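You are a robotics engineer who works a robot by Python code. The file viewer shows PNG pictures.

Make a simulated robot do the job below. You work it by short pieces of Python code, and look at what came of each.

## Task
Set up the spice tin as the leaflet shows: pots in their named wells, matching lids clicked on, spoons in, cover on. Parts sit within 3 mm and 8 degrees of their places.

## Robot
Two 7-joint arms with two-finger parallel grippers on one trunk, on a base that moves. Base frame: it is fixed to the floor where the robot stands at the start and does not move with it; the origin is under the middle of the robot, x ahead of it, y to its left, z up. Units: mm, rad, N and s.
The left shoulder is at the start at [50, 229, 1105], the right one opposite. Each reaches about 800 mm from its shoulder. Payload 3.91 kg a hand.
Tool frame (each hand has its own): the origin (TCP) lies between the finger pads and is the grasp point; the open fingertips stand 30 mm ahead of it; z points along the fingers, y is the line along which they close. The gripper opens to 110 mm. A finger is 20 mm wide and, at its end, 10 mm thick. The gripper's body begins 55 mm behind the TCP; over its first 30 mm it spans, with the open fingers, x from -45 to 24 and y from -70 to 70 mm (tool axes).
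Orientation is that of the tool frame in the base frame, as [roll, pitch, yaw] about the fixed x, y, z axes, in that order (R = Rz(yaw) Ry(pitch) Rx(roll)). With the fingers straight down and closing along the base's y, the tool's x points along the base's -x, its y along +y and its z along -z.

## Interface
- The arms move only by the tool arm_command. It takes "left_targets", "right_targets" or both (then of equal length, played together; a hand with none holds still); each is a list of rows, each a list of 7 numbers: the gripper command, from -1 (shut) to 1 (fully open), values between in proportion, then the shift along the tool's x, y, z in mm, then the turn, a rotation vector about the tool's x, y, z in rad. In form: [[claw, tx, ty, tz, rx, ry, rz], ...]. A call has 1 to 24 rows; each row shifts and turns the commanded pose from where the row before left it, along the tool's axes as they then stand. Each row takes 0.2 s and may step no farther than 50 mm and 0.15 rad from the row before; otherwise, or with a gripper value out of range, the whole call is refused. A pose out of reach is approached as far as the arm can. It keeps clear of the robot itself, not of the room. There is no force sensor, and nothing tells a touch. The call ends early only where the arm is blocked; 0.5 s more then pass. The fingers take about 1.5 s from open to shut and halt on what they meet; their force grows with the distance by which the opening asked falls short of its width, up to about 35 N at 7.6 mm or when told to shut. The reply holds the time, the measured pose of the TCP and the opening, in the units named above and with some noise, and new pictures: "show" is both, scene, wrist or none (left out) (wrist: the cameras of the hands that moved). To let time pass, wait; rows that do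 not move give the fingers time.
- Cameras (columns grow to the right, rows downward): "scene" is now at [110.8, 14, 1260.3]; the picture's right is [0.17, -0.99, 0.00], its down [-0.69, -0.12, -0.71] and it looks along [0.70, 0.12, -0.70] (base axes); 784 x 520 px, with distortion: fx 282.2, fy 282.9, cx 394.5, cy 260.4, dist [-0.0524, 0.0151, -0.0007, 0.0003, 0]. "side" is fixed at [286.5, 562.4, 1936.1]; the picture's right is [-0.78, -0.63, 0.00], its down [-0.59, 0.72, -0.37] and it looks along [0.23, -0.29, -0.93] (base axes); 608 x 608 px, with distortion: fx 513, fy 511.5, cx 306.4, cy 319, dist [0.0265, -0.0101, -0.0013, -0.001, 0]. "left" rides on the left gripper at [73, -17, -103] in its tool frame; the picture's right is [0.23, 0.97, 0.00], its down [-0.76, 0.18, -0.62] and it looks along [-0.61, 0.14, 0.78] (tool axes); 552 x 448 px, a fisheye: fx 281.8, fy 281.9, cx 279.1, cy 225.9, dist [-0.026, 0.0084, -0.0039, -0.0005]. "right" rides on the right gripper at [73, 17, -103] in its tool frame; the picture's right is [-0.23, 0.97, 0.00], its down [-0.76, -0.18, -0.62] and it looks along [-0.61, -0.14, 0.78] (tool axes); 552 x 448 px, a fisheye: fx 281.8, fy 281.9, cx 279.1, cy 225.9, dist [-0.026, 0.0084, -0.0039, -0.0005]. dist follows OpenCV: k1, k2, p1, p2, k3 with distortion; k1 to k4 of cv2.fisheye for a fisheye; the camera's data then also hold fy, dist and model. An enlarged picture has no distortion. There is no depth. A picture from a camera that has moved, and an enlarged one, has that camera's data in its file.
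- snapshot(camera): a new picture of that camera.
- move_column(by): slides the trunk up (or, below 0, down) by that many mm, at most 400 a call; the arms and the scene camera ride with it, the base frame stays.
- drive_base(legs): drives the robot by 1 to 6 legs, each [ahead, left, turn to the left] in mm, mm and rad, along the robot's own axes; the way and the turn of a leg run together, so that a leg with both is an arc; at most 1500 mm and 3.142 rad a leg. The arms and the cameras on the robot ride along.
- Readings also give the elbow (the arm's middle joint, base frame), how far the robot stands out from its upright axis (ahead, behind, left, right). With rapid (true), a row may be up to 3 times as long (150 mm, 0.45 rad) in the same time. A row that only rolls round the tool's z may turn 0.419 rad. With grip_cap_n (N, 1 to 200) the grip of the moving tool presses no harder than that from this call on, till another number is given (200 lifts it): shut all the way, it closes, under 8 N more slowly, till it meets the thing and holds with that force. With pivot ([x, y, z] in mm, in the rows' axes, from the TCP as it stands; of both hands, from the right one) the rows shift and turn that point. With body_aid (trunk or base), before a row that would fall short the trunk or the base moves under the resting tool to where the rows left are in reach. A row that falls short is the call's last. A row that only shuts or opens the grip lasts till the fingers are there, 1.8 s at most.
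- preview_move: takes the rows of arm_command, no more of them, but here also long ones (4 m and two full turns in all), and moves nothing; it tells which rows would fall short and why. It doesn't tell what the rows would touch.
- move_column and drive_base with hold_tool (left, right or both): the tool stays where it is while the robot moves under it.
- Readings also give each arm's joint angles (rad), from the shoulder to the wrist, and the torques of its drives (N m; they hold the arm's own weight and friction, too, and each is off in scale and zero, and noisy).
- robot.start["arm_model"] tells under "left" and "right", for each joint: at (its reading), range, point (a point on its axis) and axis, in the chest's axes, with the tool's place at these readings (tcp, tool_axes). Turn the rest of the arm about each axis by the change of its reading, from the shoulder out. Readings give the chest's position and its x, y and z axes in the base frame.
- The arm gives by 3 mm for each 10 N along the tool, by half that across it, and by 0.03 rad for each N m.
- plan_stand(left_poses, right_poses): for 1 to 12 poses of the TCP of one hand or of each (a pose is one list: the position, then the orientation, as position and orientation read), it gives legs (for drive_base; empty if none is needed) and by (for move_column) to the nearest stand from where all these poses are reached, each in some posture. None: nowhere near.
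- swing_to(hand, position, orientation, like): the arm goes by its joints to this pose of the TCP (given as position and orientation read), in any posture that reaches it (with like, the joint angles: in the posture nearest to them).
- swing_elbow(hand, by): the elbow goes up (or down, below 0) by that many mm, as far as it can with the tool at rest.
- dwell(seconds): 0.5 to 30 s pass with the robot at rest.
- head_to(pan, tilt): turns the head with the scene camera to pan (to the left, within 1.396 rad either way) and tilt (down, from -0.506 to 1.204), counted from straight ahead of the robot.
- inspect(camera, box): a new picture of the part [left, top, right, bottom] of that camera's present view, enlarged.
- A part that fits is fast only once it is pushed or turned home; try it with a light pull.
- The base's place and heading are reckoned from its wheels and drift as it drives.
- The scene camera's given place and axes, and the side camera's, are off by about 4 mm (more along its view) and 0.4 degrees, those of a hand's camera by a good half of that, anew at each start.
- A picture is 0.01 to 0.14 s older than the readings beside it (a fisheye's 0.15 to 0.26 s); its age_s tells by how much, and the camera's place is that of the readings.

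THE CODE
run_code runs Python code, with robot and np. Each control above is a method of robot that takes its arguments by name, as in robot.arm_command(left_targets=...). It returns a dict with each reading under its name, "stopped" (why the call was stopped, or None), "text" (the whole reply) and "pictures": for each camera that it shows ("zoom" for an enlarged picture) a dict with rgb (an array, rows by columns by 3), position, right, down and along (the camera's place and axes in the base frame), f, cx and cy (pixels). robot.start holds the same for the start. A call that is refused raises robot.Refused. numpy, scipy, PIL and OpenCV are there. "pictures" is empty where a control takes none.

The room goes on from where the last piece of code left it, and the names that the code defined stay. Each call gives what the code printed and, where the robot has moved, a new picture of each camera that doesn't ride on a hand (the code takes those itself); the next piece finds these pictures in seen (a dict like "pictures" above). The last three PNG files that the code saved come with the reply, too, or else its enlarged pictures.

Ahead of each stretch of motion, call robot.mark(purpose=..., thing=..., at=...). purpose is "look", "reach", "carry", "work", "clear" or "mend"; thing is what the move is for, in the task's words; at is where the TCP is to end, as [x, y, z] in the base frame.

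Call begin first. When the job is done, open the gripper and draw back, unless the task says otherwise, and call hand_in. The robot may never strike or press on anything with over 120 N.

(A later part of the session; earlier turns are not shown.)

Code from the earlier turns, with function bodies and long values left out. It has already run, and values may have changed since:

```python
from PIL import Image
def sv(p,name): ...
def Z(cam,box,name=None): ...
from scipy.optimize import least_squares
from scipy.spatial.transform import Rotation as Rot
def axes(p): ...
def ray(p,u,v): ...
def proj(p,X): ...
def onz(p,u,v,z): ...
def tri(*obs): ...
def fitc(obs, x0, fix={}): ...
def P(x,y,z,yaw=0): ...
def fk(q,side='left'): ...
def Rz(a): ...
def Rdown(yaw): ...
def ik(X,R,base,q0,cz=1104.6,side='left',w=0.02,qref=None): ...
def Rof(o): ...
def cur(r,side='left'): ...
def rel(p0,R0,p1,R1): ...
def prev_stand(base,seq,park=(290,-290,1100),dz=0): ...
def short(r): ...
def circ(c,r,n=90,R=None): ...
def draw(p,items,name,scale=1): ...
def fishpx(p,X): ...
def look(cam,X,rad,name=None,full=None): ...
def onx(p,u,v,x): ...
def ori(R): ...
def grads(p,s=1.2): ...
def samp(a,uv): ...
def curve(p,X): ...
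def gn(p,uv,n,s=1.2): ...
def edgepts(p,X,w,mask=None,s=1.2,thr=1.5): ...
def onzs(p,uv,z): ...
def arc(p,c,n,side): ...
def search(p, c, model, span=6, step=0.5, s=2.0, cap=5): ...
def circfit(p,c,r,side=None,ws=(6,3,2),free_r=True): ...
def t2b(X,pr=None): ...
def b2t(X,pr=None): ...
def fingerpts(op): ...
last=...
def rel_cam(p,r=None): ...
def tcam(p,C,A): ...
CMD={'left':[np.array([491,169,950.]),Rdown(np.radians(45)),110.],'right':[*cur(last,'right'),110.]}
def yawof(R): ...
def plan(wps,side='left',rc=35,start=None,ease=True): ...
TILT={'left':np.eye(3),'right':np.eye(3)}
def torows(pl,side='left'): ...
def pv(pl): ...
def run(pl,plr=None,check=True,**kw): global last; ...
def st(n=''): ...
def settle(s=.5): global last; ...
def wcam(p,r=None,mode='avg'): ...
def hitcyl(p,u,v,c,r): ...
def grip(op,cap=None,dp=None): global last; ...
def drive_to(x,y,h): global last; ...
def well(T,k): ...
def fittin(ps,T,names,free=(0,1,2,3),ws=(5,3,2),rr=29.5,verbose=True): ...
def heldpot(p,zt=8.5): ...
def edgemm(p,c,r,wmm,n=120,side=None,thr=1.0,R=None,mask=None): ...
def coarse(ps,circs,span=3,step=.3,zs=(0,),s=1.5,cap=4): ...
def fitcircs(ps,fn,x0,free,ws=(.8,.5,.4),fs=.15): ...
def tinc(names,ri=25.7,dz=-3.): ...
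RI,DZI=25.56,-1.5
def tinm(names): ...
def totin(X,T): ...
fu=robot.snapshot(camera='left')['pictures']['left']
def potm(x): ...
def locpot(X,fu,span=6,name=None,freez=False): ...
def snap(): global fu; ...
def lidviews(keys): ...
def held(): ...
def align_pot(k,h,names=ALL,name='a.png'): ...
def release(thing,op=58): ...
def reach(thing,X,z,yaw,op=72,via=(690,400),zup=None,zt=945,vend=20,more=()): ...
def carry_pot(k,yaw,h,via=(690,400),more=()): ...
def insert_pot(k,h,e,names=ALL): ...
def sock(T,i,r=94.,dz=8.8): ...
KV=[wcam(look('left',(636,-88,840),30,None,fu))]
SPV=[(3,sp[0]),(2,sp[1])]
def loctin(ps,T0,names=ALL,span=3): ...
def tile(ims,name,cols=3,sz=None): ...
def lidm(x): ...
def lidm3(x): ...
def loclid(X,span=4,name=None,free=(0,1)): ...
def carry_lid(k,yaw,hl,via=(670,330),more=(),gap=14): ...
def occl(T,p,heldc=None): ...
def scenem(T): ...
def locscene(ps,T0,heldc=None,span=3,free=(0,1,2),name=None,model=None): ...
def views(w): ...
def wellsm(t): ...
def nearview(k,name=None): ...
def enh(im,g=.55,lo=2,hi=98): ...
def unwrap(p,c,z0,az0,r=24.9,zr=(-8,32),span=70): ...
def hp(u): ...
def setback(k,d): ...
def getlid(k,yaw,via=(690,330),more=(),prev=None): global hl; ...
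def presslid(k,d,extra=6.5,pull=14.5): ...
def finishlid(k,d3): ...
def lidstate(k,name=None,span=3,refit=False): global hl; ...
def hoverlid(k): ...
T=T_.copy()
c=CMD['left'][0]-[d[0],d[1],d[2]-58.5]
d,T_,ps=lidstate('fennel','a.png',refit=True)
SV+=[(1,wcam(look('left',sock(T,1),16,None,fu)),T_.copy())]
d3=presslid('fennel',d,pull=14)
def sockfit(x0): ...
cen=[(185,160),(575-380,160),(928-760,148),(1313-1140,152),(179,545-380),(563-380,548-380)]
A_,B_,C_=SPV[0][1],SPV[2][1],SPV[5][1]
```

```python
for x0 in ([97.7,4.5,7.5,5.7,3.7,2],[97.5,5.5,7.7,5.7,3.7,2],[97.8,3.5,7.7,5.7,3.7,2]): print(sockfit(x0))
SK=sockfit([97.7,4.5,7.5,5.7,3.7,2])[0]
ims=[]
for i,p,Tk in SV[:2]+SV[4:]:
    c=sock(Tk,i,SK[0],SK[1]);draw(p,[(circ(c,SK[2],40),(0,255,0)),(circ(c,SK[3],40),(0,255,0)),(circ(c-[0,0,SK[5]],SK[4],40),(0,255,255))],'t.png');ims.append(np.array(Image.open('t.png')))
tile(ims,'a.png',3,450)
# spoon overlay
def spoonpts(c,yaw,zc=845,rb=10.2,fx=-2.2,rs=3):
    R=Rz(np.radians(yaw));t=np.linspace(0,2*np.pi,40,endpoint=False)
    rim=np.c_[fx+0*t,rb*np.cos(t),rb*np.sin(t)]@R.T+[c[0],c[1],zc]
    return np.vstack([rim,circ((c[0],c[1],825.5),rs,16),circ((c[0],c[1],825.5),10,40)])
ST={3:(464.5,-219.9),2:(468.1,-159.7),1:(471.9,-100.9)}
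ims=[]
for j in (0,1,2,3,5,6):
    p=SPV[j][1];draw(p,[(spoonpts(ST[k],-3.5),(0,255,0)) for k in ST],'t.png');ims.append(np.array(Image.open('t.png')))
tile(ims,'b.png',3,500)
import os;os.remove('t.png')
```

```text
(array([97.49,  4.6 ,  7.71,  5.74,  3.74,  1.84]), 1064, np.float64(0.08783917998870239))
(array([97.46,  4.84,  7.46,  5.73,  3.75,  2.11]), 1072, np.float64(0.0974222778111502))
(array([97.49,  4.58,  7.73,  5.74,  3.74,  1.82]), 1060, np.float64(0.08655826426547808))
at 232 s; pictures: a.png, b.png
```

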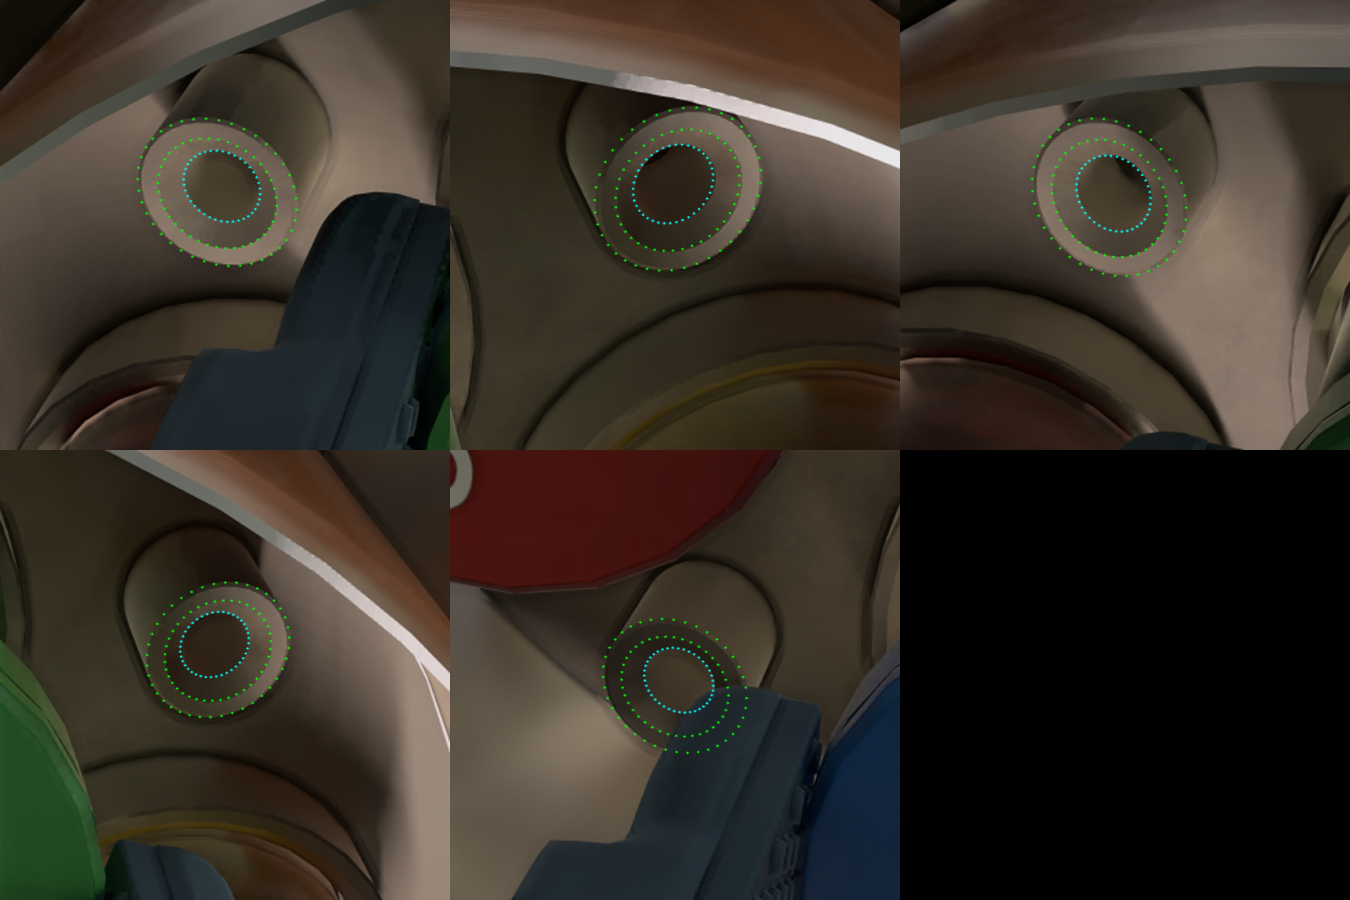

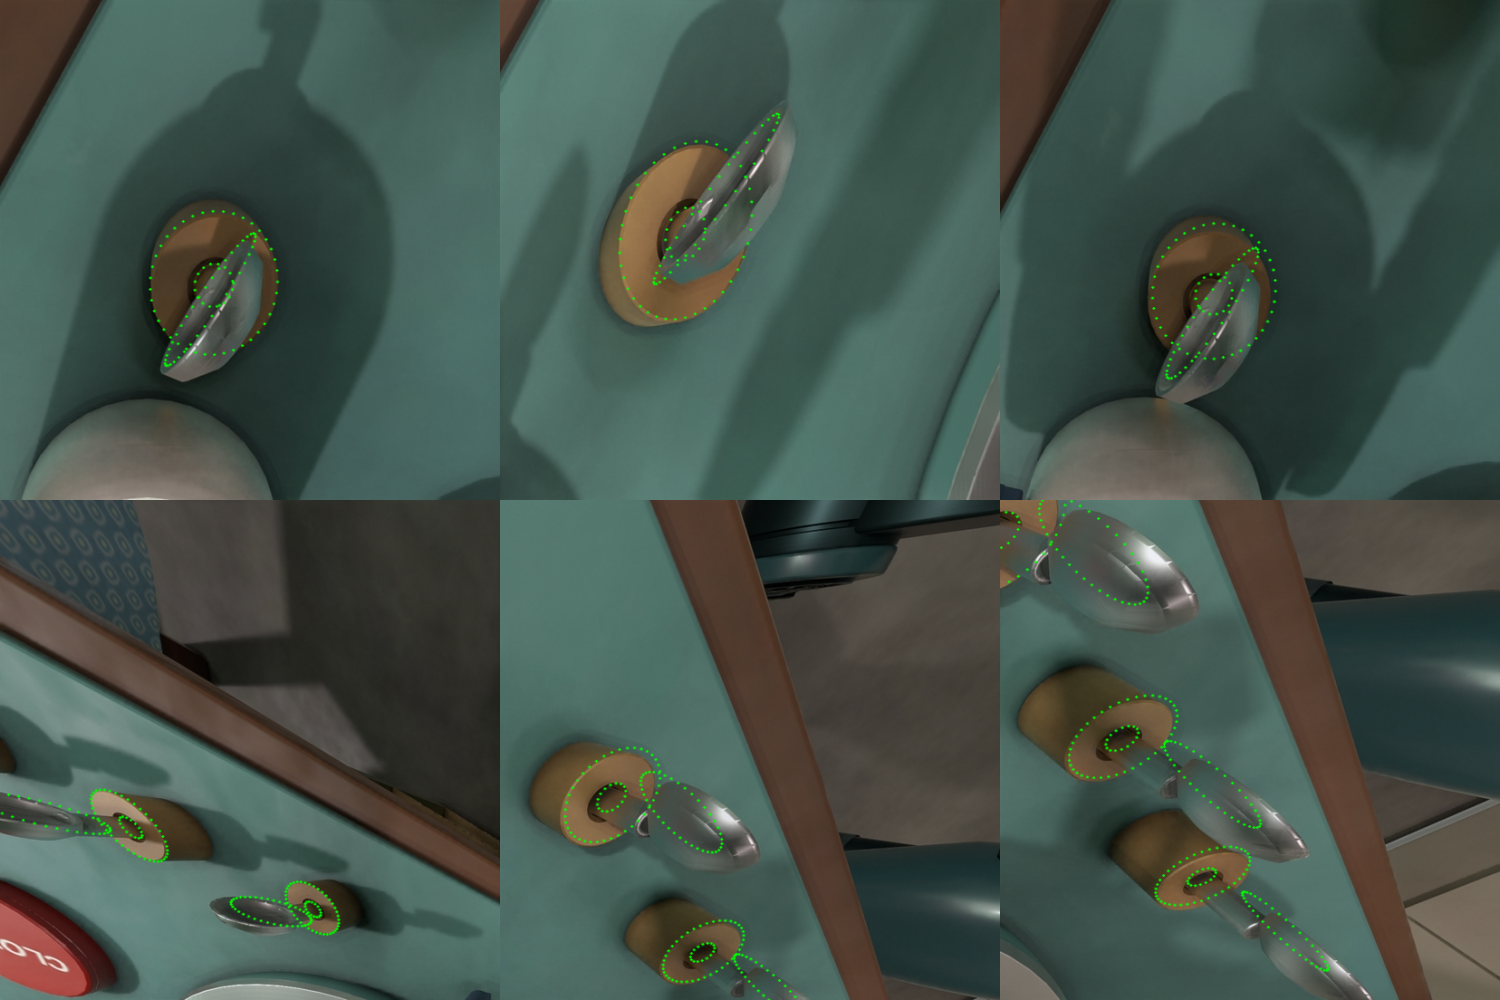

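```python
def onplane(p,u,v,c,n):
    o,d=ray(p,u,v);return o+d*((np.array(c)-o)@n)/(d@n)
nrm=Rz(np.radians(-3.5))@[1,0,0]
print('top1',hitcyl(SPV[3][1],232,447,ST[1],2.5) if False else onplane(SPV[3][1],232,447,(*ST[1],0),Rz(np.radians(86.5))@[1,0,0]))
print('top1 tri',tri((SPV[3][1],232,447),(SPV[6][1],963-552,556)))
print('top3',onplane(SPV[5][1],838-552,945-552,np.r_[ST[3],0]-2.2*nrm,nrm))
print('top2',onplane(SPV[6][1],892-552,392,np.r_[ST[2],0]-2.2*nrm,nrm))
def bowl(c,yaw,zc=851,rb=10.,fx=-2.3):
    R=Rz(np.radians(yaw));t=np.linspace(0,2*np.pi,40,endpoint=False);L=[]
    for dx,r_ in ((0,rb),(2.8,rb*.86),(4.8,rb*.45)):
        L.append(np.c_[fx+dx+0*t,r_*np.cos(t),r_*np.sin(t)]@R.T+[c[0],c[1],zc])
    return L
ims=[]
for j in (0,1,2,3,5,6):
    p=SPV[j][1];draw(p,[(X,col) for k in ST for X,col in zip(bowl(ST[k],-3.5),((0,255,0),(255,255,0),(255,0,255)))],'a.png');ims.append(np.array(Image.open('a.png')))
tile(ims,'a.png',3,520)
zl1=Z('scene',[140,150,185,200]) ; 
zlf=look('side',(915,215,1020),45,'b.png');zlf=look('side',(905,215,965),62,'c.png')
```

```text
top1 [ 464.41 -100.44  866.31]
top1 tri (array([ 467.94, -102.29,  864.65]), [2.355947415397075, 2.3559474153971065])
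top3 [ 462.53 -216.13  862.94]
top2 [ 466.07 -156.91  863.68]
at 232 s; pictures: a.png, b.png, c.png
```

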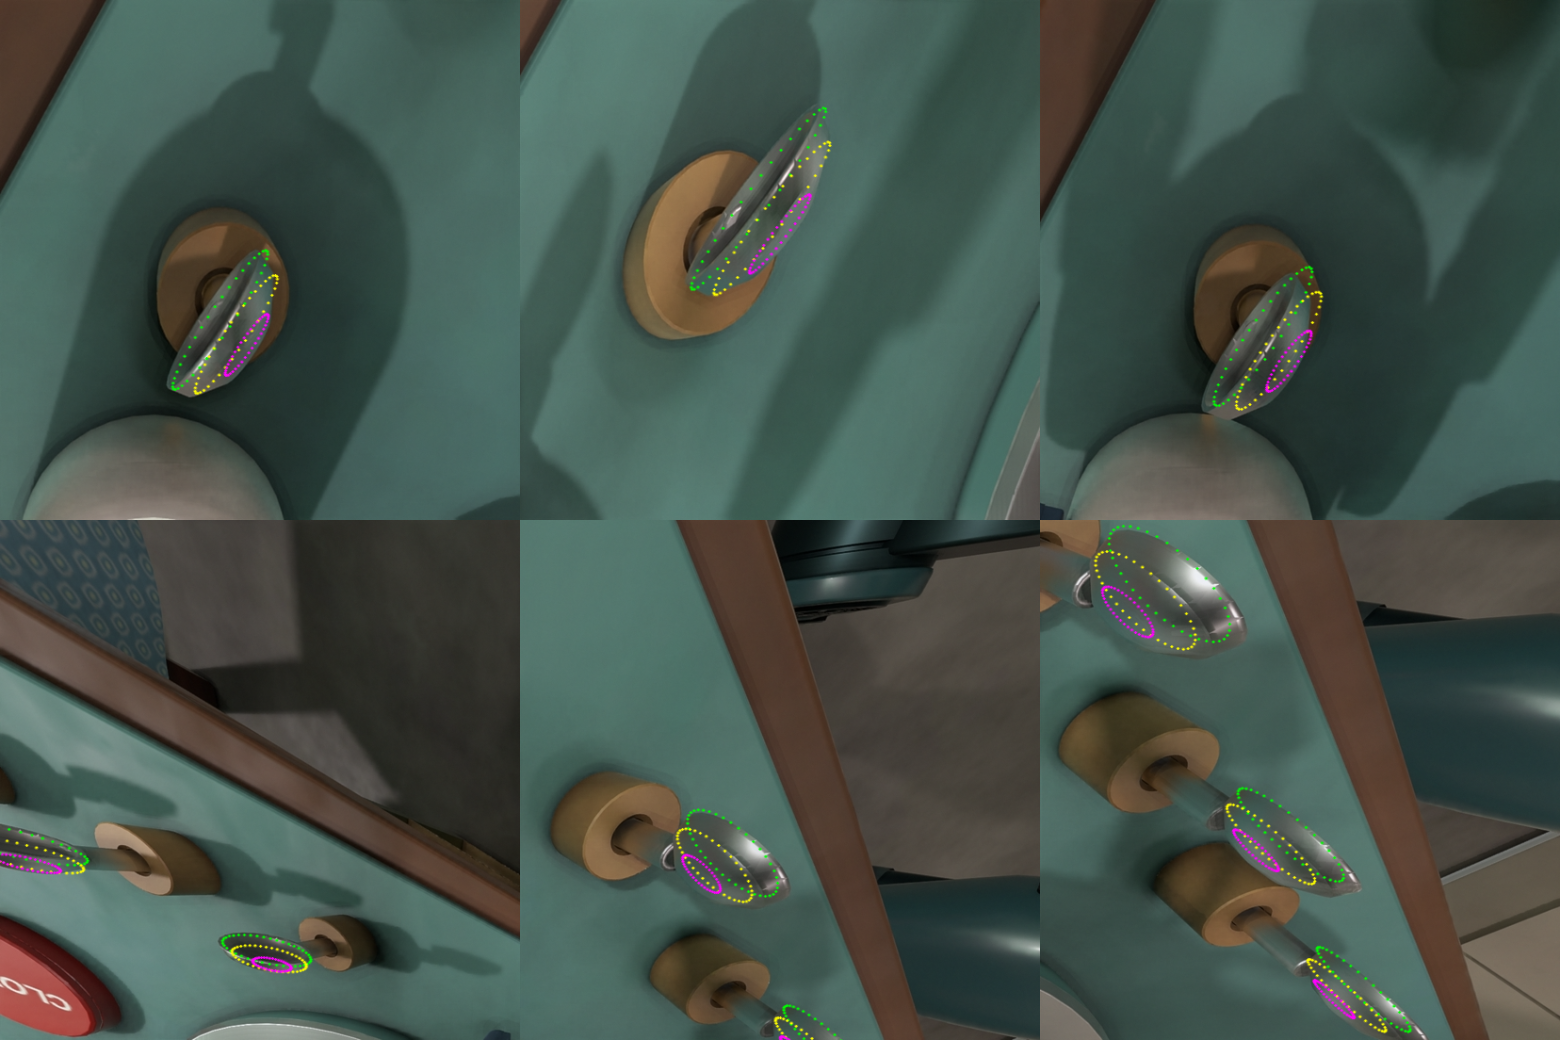

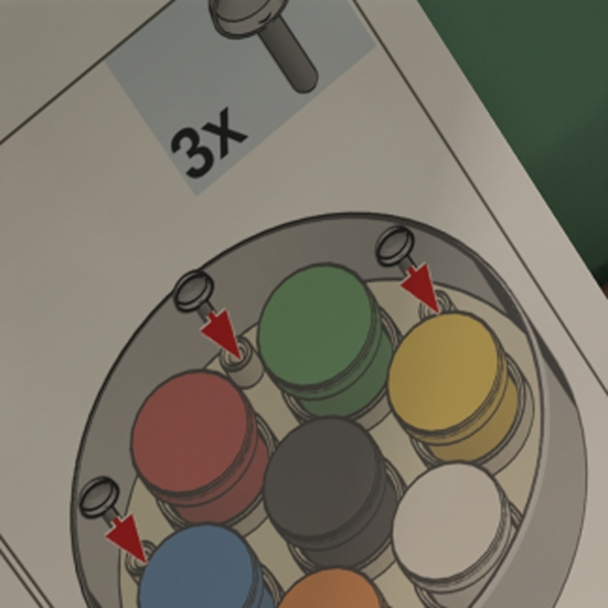

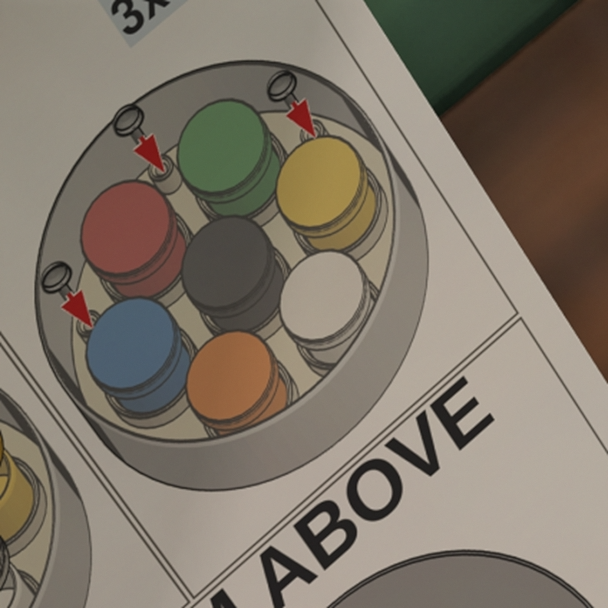

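```python
# rim band edges picked in the stored socket views (380 px tiles)
sc_=552/380
picks={1:[((420-380,43),(420-380,55)),((600-380,76),(600-380,92)),((740-380,120),(740-380,136))],4:[((60,470-380),(60,484-380)),((330,436-380),(330,448-380))],0:[((60,100),(60,115)),((250,12),(250,28))],3:[((1200-1140,60),(1200-1140,76))]}
for zr_ in (49,50.3,51.5):
    o=[]
    for j,L in picks.items():
        i,p,Tk=SV[j]
        for a_,b_ in L: o.append([np.hypot(*(onz(p,u*sc_,v*sc_,Tk[2]+zr_)-Tk[:3])[:2]) for u,v in (a_,b_)])
    print(zr_,np.array(o).round(1).tolist())
snap();sv(fu,'a.png')
pw=wcam(look('left',well(T,'fennel')+[0,10,40],70,'b.png',fu));psn=views(well(T,'fennel'));Tn=locscene(psn,T)
rimv=[pw]+psn
def rimm(x): return [(np.array([Tn[0],Tn[1],Tn[2]+x[0]]),x[1],None),(np.array([Tn[0],Tn[1],Tn[2]+x[0]]),x[2],None)]
for x0 in ([50.3,112.8,114.3],[49.5,113.2,114.7],[51,112.5,114]): print(fitcircs(rimv,rimm,x0,range(3),ws=(.6,.5,.4)))
```

```text
49 [[115.8, 114.9], [115.6, 114.5], [115.5, 114.4], [115.6, 114.6], [115.6, 114.6], [115.7, 114.7], [115.5, 114.4], [115.6, 114.6]]
50.3 [[116.1, 115.3], [115.9, 114.8], [115.7, 114.6], [115.8, 114.8], [115.9, 114.9], [115.9, 114.9], [115.8, 114.7], [116.0, 115.0]]
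51.5 [[116.4, 115.6], [116.2, 115.1], [115.9, 114.9], [116.0, 115.0], [116.1, 115.2], [116.1, 115.1], [116.1, 115.0], [116.4, 115.4]]
scene [696.85 606.15 818.98  -4.23] 1397 0.177
(array([ 48.82, 113.93, 115.84]), 77, 0.11)
(array([ 48.97, 113.78, 115.31]), 76, 0.087)
(array([ 51.19, 112.66, 113.55]), 30, 0.1)
at 232 s; pictures: a.png, b.png
```

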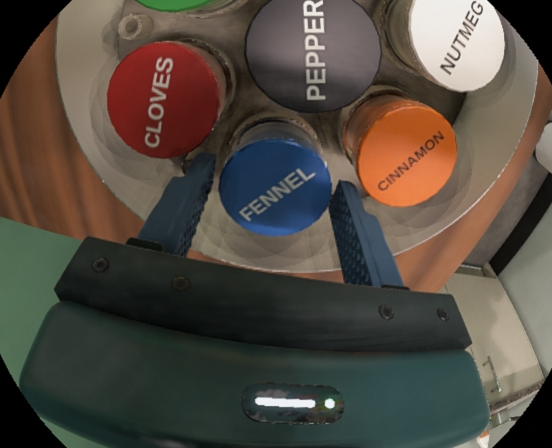

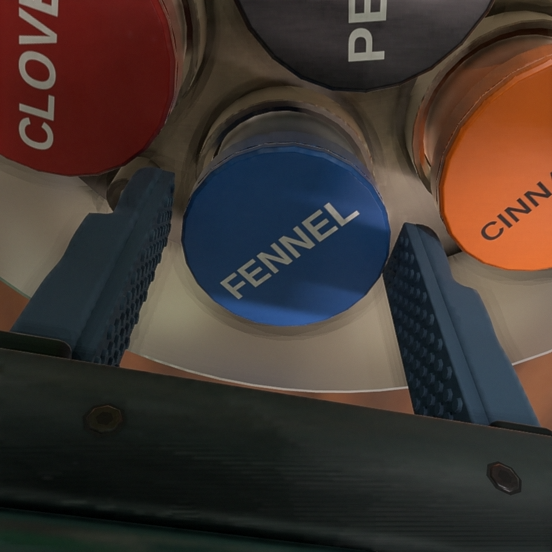

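```python
RRIM,ZRIM=114.8,48.5
T=np.array([697.0,605.8,818.7,-4.23]);CMD['left'][0]=CMD['left'][0]+[0,0,-1.2];BP=np.array([0,0,0.])
def old2new(X): return Rz(np.radians(-.23))@(np.r_[X[:2],0]-[694.8,609.0,0])+[697.0,605.8,0]
STN={k:old2new(v) for k,v in ST.items()};print(STN)
reach('spoon',STN[1],906,86,op=30,via=(690,300),zup=901,zt=930,vend=20,more=[dict(p=(560,0,930),rc=100)]);settle()
snap();sv(fu,'a.png')
s1=wcam(look('left',STN[1]+[0,0,840],32,'b.png',fu))
```

```text
{3: array([ 463.37, -222.17,    0.  ]), 2: array([ 467.22, -161.98,    0.  ]), 1: array([ 471.25, -103.2 ,    0.  ])}
rows 22 t 237.2 pos [ 473.4 -104.5  900.7] err [ 2.15 -1.3  -5.3 ] rot [-3.6 -8.  -2.6] op 30.5 q [ 1.62  0.39 -1.68  1.8  -1.54  1.48  0.54] el [ 628.  151. 1120.] chest [151.1, 155.3, 1106.8]
at 238 s; pictures: scene, side, a.png, b.png
```

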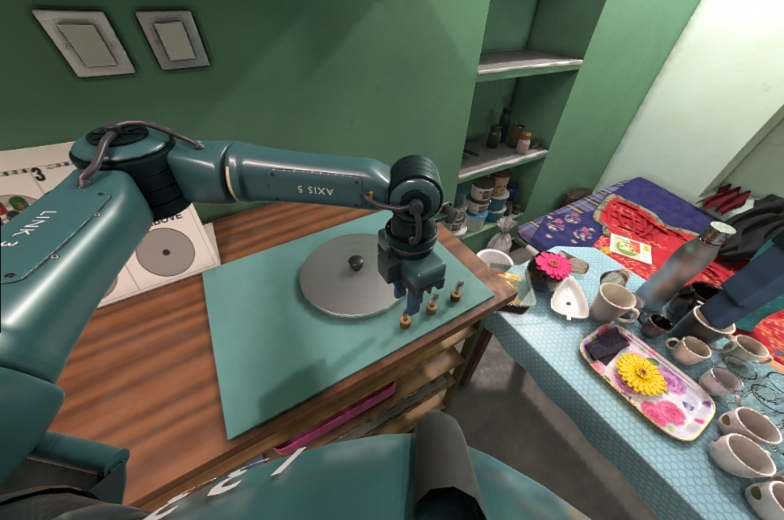

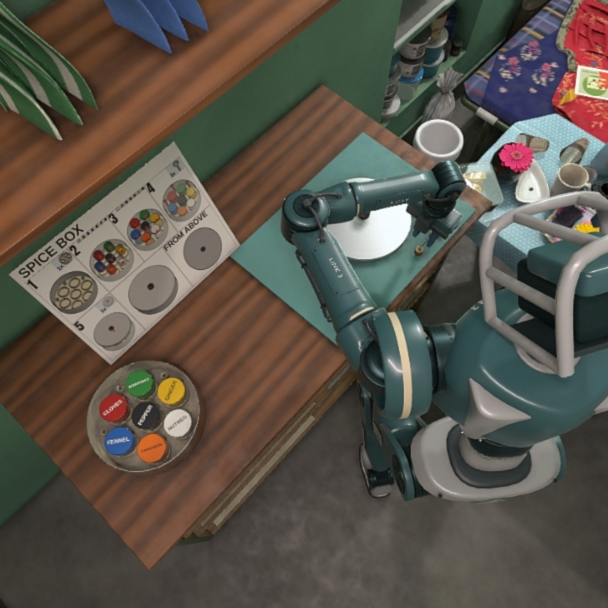

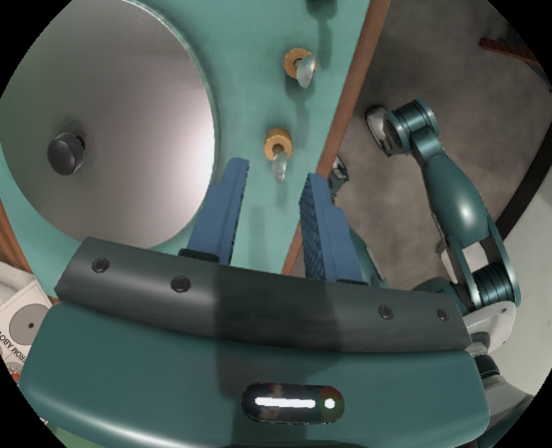

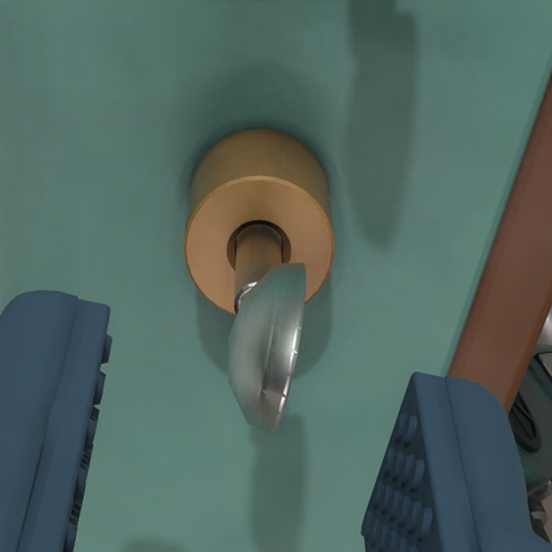

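```python
st()
CMD['left'][1]=CMD['left'][1]@Rot.from_rotvec([-.0035,-.006,-.0022]).as_matrix();CMD['left'][0]=(s1['tcp'][0]+cur(last)[0])/2;print(CMD['left'][0])
def standm(x): return [(np.array(x[:3]),x[3],None),(np.array(x[:3]),x[4],('near',0))]
def locstand(p,X,span=6):
    x0=np.r_[X[:2],825.5,9.7,4.0];x0[:3]+=coarse([p],standm(x0),span=span,step=.3)
    x,n,m=fitcircs([p],standm,x0,(0,1,3,4));print('stand',x,n,m);return x
xs=locstand(s1,STN[1])
draw(s1,[(circ(c,r,40),(0,255,0)) for c,r,_ in standm(xs)]+[(X,col) for X,col in zip(bowl(xs[:2],-4,zc=852.5),((0,255,0),(255,255,0),(255,0,255)))],'a.png',2)
s2=wcam(look('left',STN[2]+[0,0,840],32,None,fu));xs2=locstand(s2,STN[2])
draw(s2,[(circ(c,r,40),(0,255,0)) for c,r,_ in standm(xs2)]+[(X,col) for X,col in zip(bowl(xs2[:2],-4,zc=852.5),((0,255,0),(255,255,0),(255,0,255)))],'b.png',2)
KV.append(wcam(look('left',(636,-90,835),30,'c.png',fu)));CV=[wcam(look('left',(600,-90,820),120,None,fu))]
```

```text
rows  t 237.7 pos [ 473.5 -104.6  900.6] err [ 2.25 -1.4  -5.4 ] rot [-3.6 -6.  -2.6] op 30.5 q [ 1.62  0.39 -1.68  1.8  -1.54  1.48  0.54] el [ 628.  151. 1120.] chest [151.1, 155.3, 1106.8]
[ 473.38 -104.13  900.65]
stand [ 471.74 -103.19  825.5     9.9     4.1 ] 165 0.053
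stand [ 468.07 -162.83  825.5     9.89    4.19] 152 0.048
at 238 s; pictures: a.png, b.png, c.png
```

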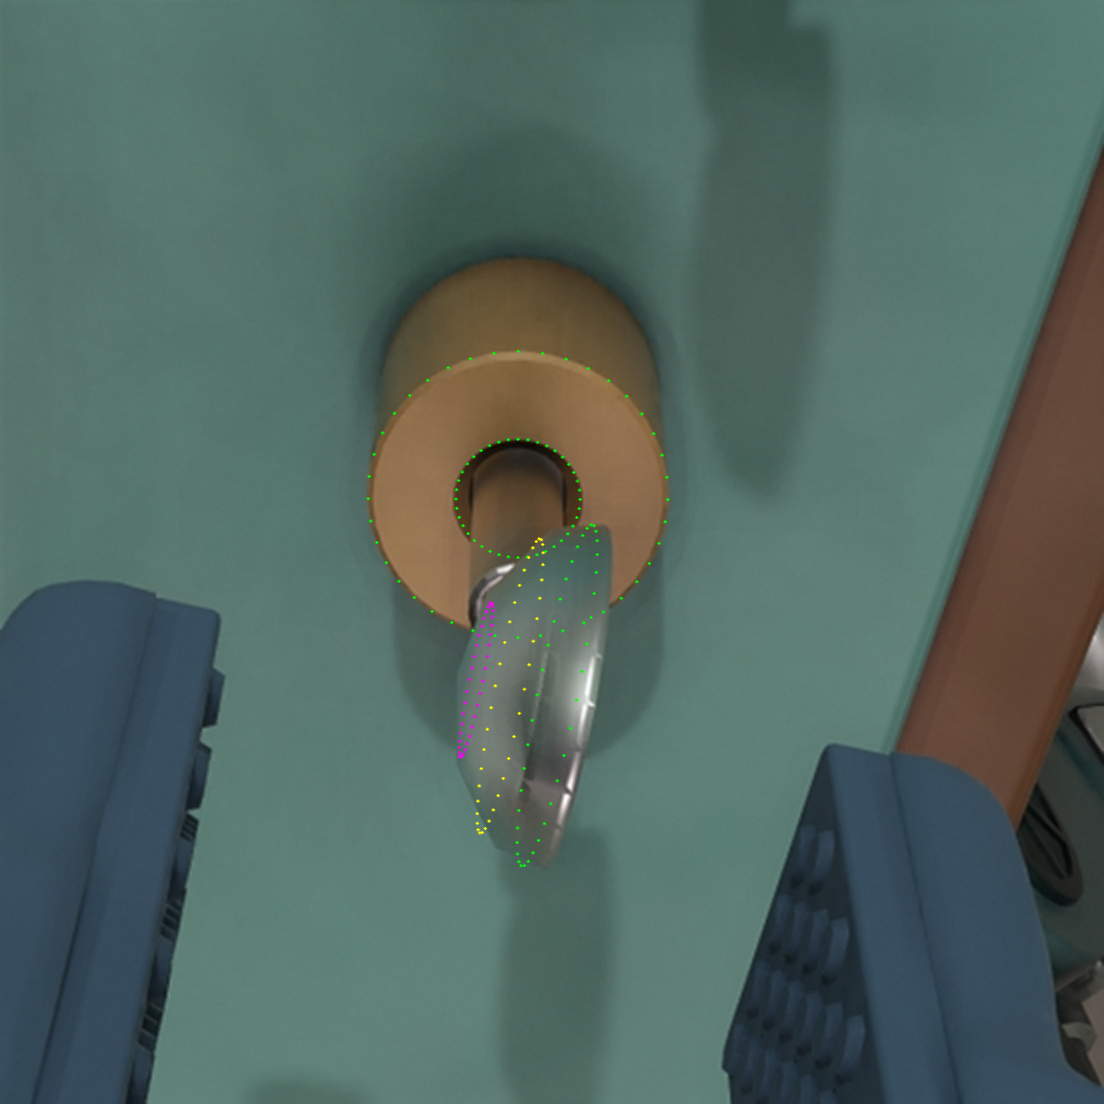

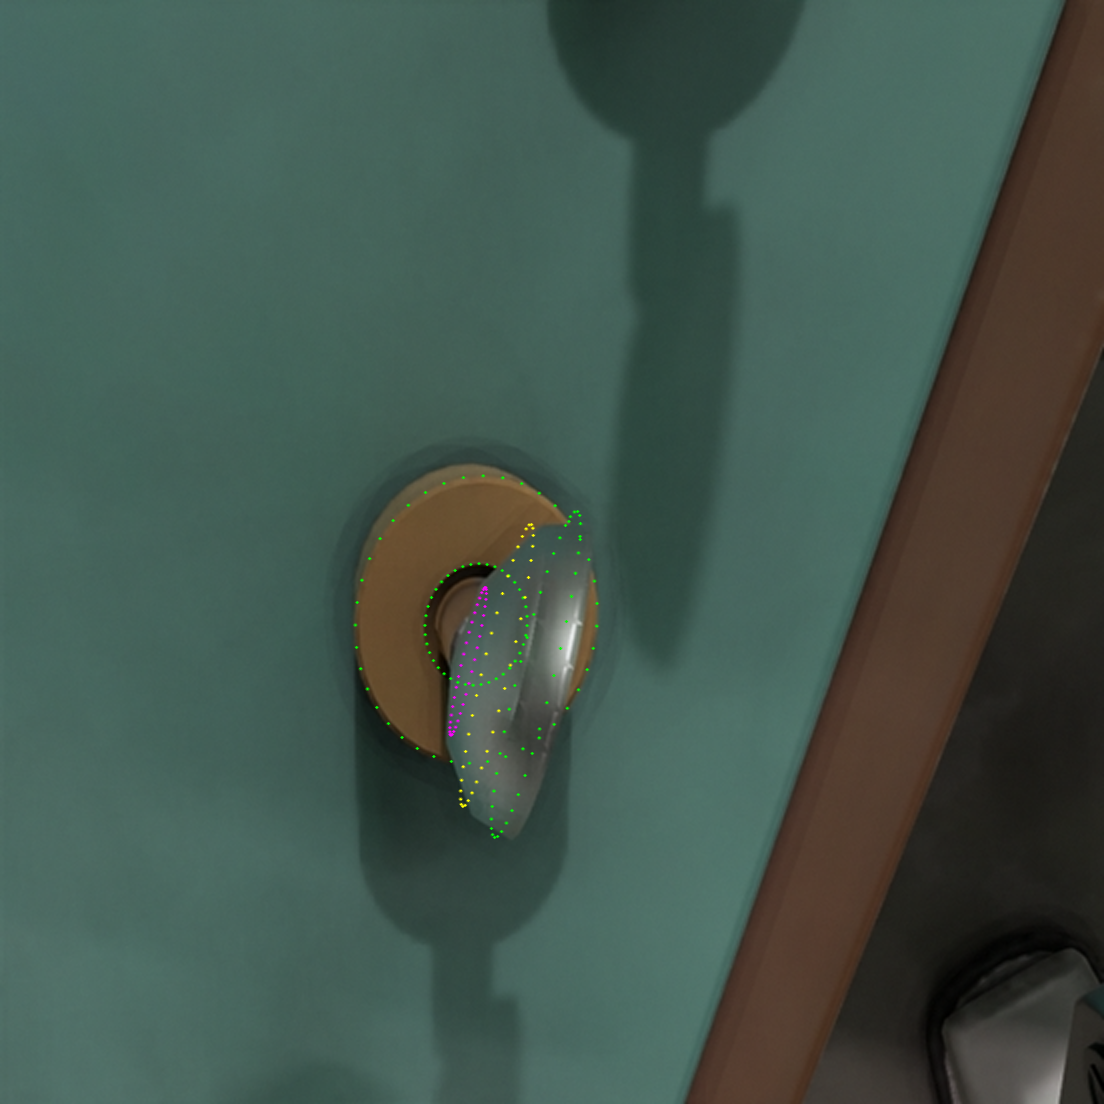

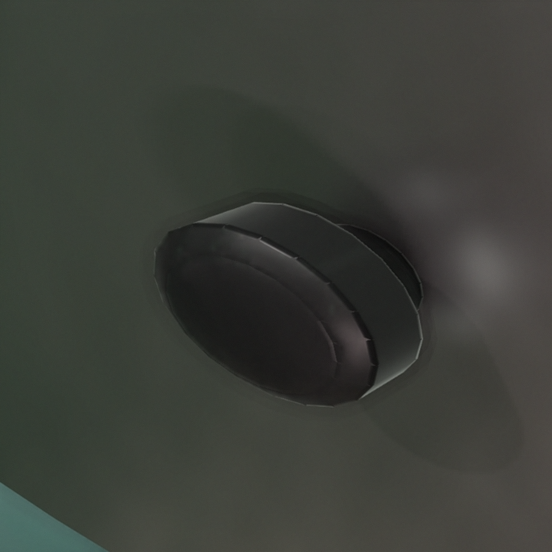

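```python
SYAW=85.7
def pickspoon(xs,shift):
    R=Rdown(np.radians(SYAW));c=np.r_[xs[:2],0]-R@[shift,-.3,0]
    robot.mark(purpose='reach',thing='spoon',at=[float(c[0]),float(c[1]),875.5])
    run(plan([dict(p=(c[0],c[1],CMD['left'][0][2]-6),yaw=SYAW,v=8,rc=3,op=24),dict(p=(c[0],c[1],875.5),v=10)]));grip(0,25)
    snap();p=wcam(look('left',np.r_[xs[:2],838],26,None,fu));x=locstand(p,xs,2);hs=b2t(x[:3],p['tcp']);print('stand in tool',hs);return p,hs
s3,hs=pickspoon(xs,-4.5);sv(s3,'a.png')
w=sock(T,1,97.5,4.6);robot.mark(purpose='carry',thing='spoon',at=[float(w[0]),float(w[1]),875.])
c=CMD['left'][0];run(plan([dict(p=(c[0],c[1],900),v=12,rc=0),dict(p=(c[0],c[1],925),v=25)]));settle()
snap();s4=wcam(look('left',t2b((-4.5,0,48)),26,'b.png',fu));sv(fu,'c.png')
```

```text
rows 3 t 238.6 pos [ 471.7 -107.   876.1] err [0.59 0.65 0.6 ] rot [1.6 5.  2.2] op 24.3 q [ 1.58  0.38 -1.71  1.79 -1.6   1.44  0.54] el [ 628.  149. 1110.] chest [151.1, 155.3, 1106.8]
rows  t 240.1 pos [ 471.7 -107.   876. ] err [0.59 0.65 0.5 ] rot [1.6 5.  2.2] op 5.8 q [ 1.58  0.38 -1.71  1.79 -1.6   1.44  0.54] el [ 628.  149. 1110.] chest [151.1, 155.3, 1106.8]
stand [ 470.82 -102.84  825.5     9.71    3.87] 111 0.06
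stand in tool [-4.05  0.46 50.53]
rows 4 t 241.3 pos [ 471.3 -106.2  927.5] err [0.19 1.45 2.5 ] rot [1.6 5.  2.2] op 5.8 q [ 1.65  0.39 -1.64  1.8  -1.51  1.52  0.54] el [ 627.  150. 1128.] chest [151.1, 155.3, 1106.8]
at 242 s; pictures: scene, side, a.png, b.png, c.png
```

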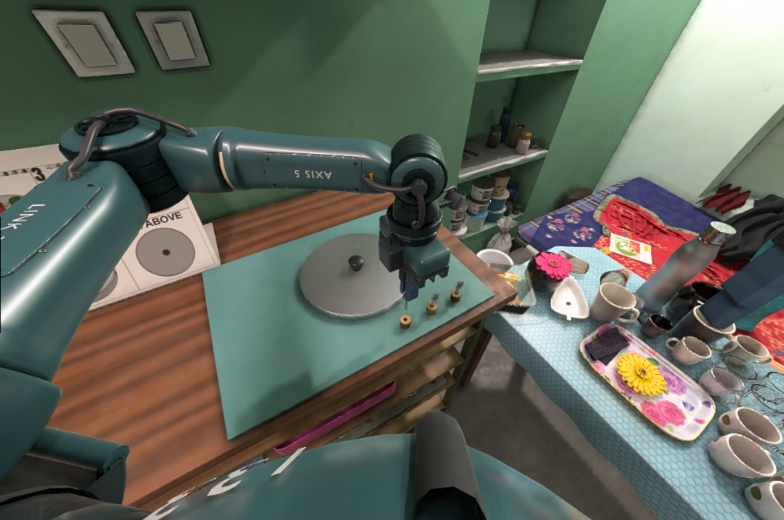

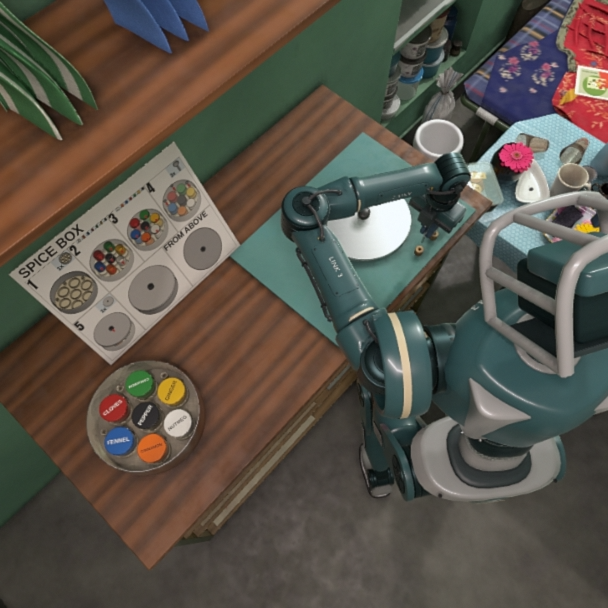

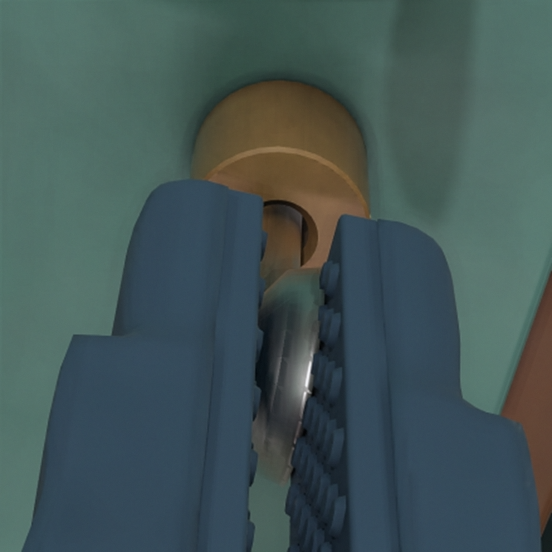

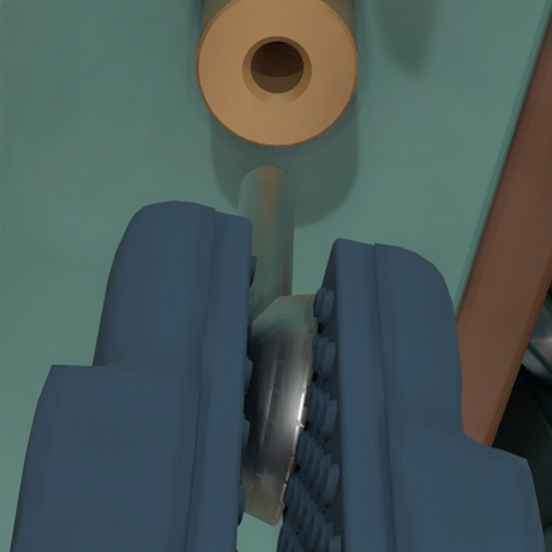

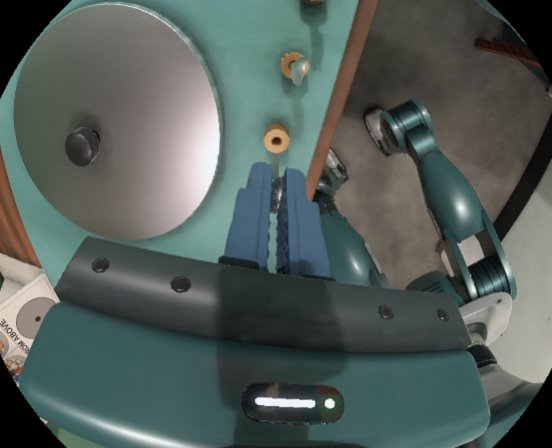

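```python
def tcam2(p):
    P_,R_=p['tcp'];q=dict(p);A=axes(p)@R_;q.update(position=(p['position']-P_)@R_,right=A[0],down=A[1],along=A[2]);return q
q=tcam2(s4)
print('tip',hitcyl(q,268,166,(-4.05,0.2),3.2))
for uv in [(295,195),(293,250),(292,288),(239,195)]:
    print(uv,onplane(q,*uv,(-4.05+.6*(1 if uv[0]>260 else -1),0,0),np.array([1.,0,0])))
def stem(x,y,zt,r=3.2,z0=34):
    return np.vstack([circ((x,y,zt),r,24),circ((x,y,z0),r,24)]+[np.c_[np.full(12,x+s*.6),np.full(12,y+s*r),np.linspace(z0,zt,12)] for s in (1,-1)])
draw(q,[(stem(-4.05,.1,67.),(0,255,0))],'a.png',2)
```

```text
tip [-0.93 -0.5  64.83]
(295, 195) [-3.45  3.   64.77]
(293, 250) [-3.45  2.78 52.14]
(292, 288) [-3.45  2.68 44.22]
(239, 195) [-4.65 -2.81 64.47]
at 242 s; pictures: a.png
```

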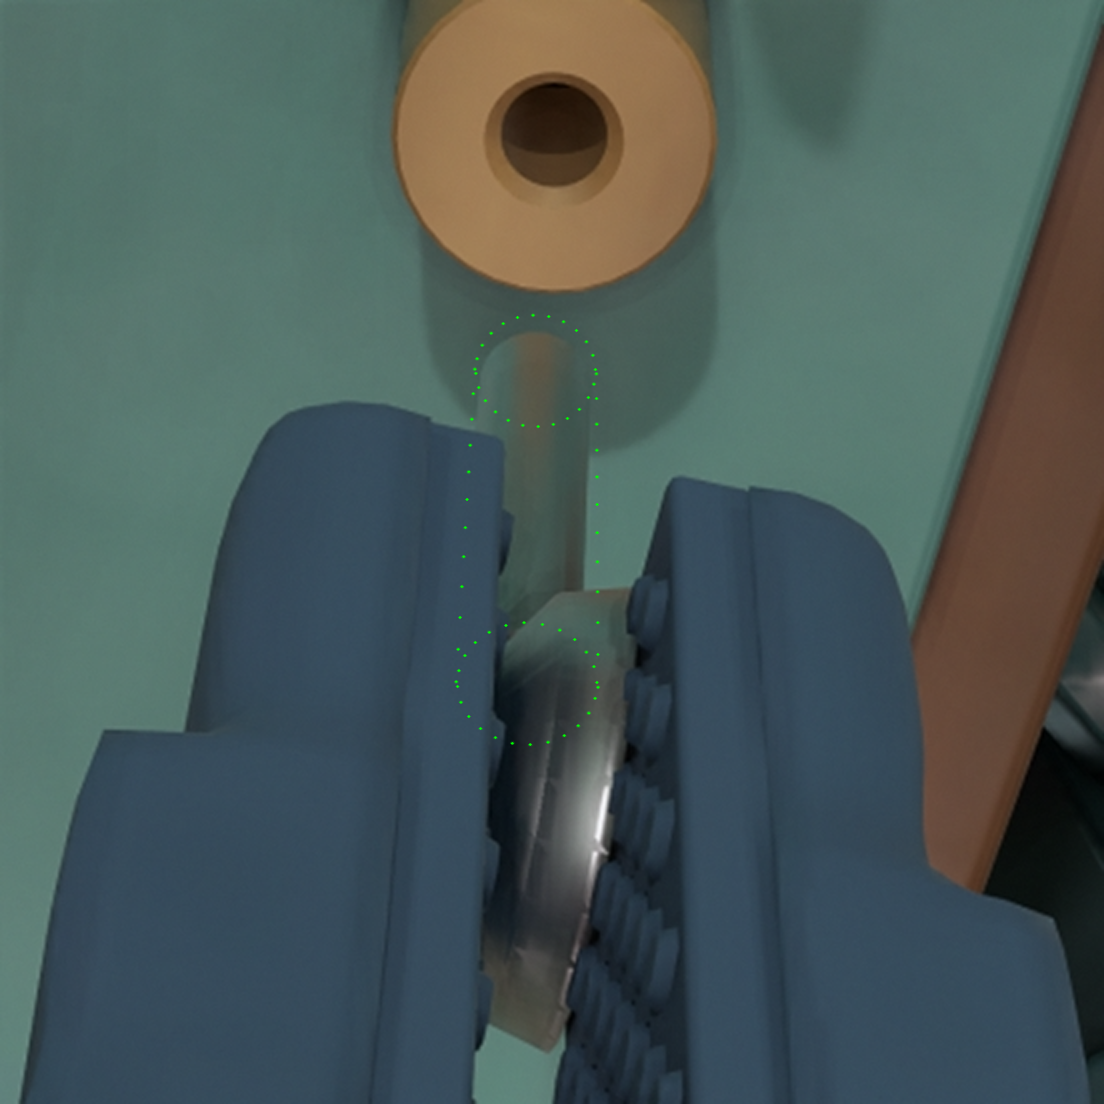

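```python
BT=np.array([.8,0,0])
def sk(T,i): return sock(T,i,97.5,4.6)
def carry_spoon(i,tip,via=(690,300),more=(),gap=9):
    w=sk(T,i);R=Rdown(np.radians(SYAW))@TILT['left'];tgt=w+[0,0,gap]-R@tip-BT
    robot.mark(purpose='carry',thing='spoon',at=[float(tgt[0]),float(tgt[1]),float(tgt[2]-gap-17)])
    c=CMD['left'][0]
    wps=([dict(p=(c[0],c[1],900),v=12,rc=0),dict(p=(c[0],c[1],958),rc=40)] if c[2]<900 else [])+list(more)+[dict(p=(via[0],via[1],958),rc=150),dict(p=(tgt[0],tgt[1],958),rc=14),dict(p=tgt,v=20)]
    run(plan(wps));settle()
def scenem2(t):
    L=scenem(t)
    for i in (-1,0,1):
        c=sk(t,i);L+=[(c,7.7,('far',-.5)),(c,5.74,None),(c-[0,0,1.84],3.74,None)]
    c=np.array([t[0],t[1],t[2]+ZRIM]);L+=[(c,114.3,('near',.2)),(c,115.4,('near',.2))]
    return L
def spoonstate(i,tip,name='a.png',span=3):
    snap();w=sk(T,i);R=cur(last)[1];ps=[wcam(look('left',w+[0,0,10],38,None,fu))]
    for dd in ((10,50),(10,-50),(55,0),(50,50),(50,-50)):
        try: ps.append(wcam(look('left',w+[0,0,25]+R@[dd[0],dd[1],0],50,None,fu)))
        except Exception as ex: print(ex)
    T_=locscene(ps,T,None,span=span,model=scenem2);X=t2b(tip,ps[0]['tcp']);d=X-sk(T_,i);print('>>> tip vs socket',d)
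    c=sk(T_,i);draw(ps[0],[(circ(cc,r,120),(0,255,0)) for cc,r,_ in scenem2(T_) if r>10 and r!=RI and r!=29.5]+[(circ(c,r,30),(0,255,0)) for r in (7.7,5.74)]+[(t2b(stem(tip[0],tip[1],tip[2]-1,3.),ps[0]['tcp']),(255,0,255))],name,2)
    return d,T_,ps
tip=np.array([-4.05,.1,66.])
carry_spoon(1,tip,more=[dict(p=(540,-20,958),rc=80)])
d,T_,ps=spoonstate(1,tip);sv(fu,'b.png')
```

```text
rows 23 t 246.9 pos [752.1 682.1 898.9] err [ 1.26 -0.27  0.6 ] rot [-1.6 -2.   1.2] op 5.8 q [ 1.64  1.99 -1.66  0.9  -1.58  1.53 -1.97] el [ 473.  568. 1098.] chest [152.8, 155.2, 1108.4]
scene [697.21 605.99 819.12  -4.23] 2726 0.148
>>> tip vs socket [-0.92 -0.37  9.18]
at 247 s; pictures: scene, side, a.png, b.png
```

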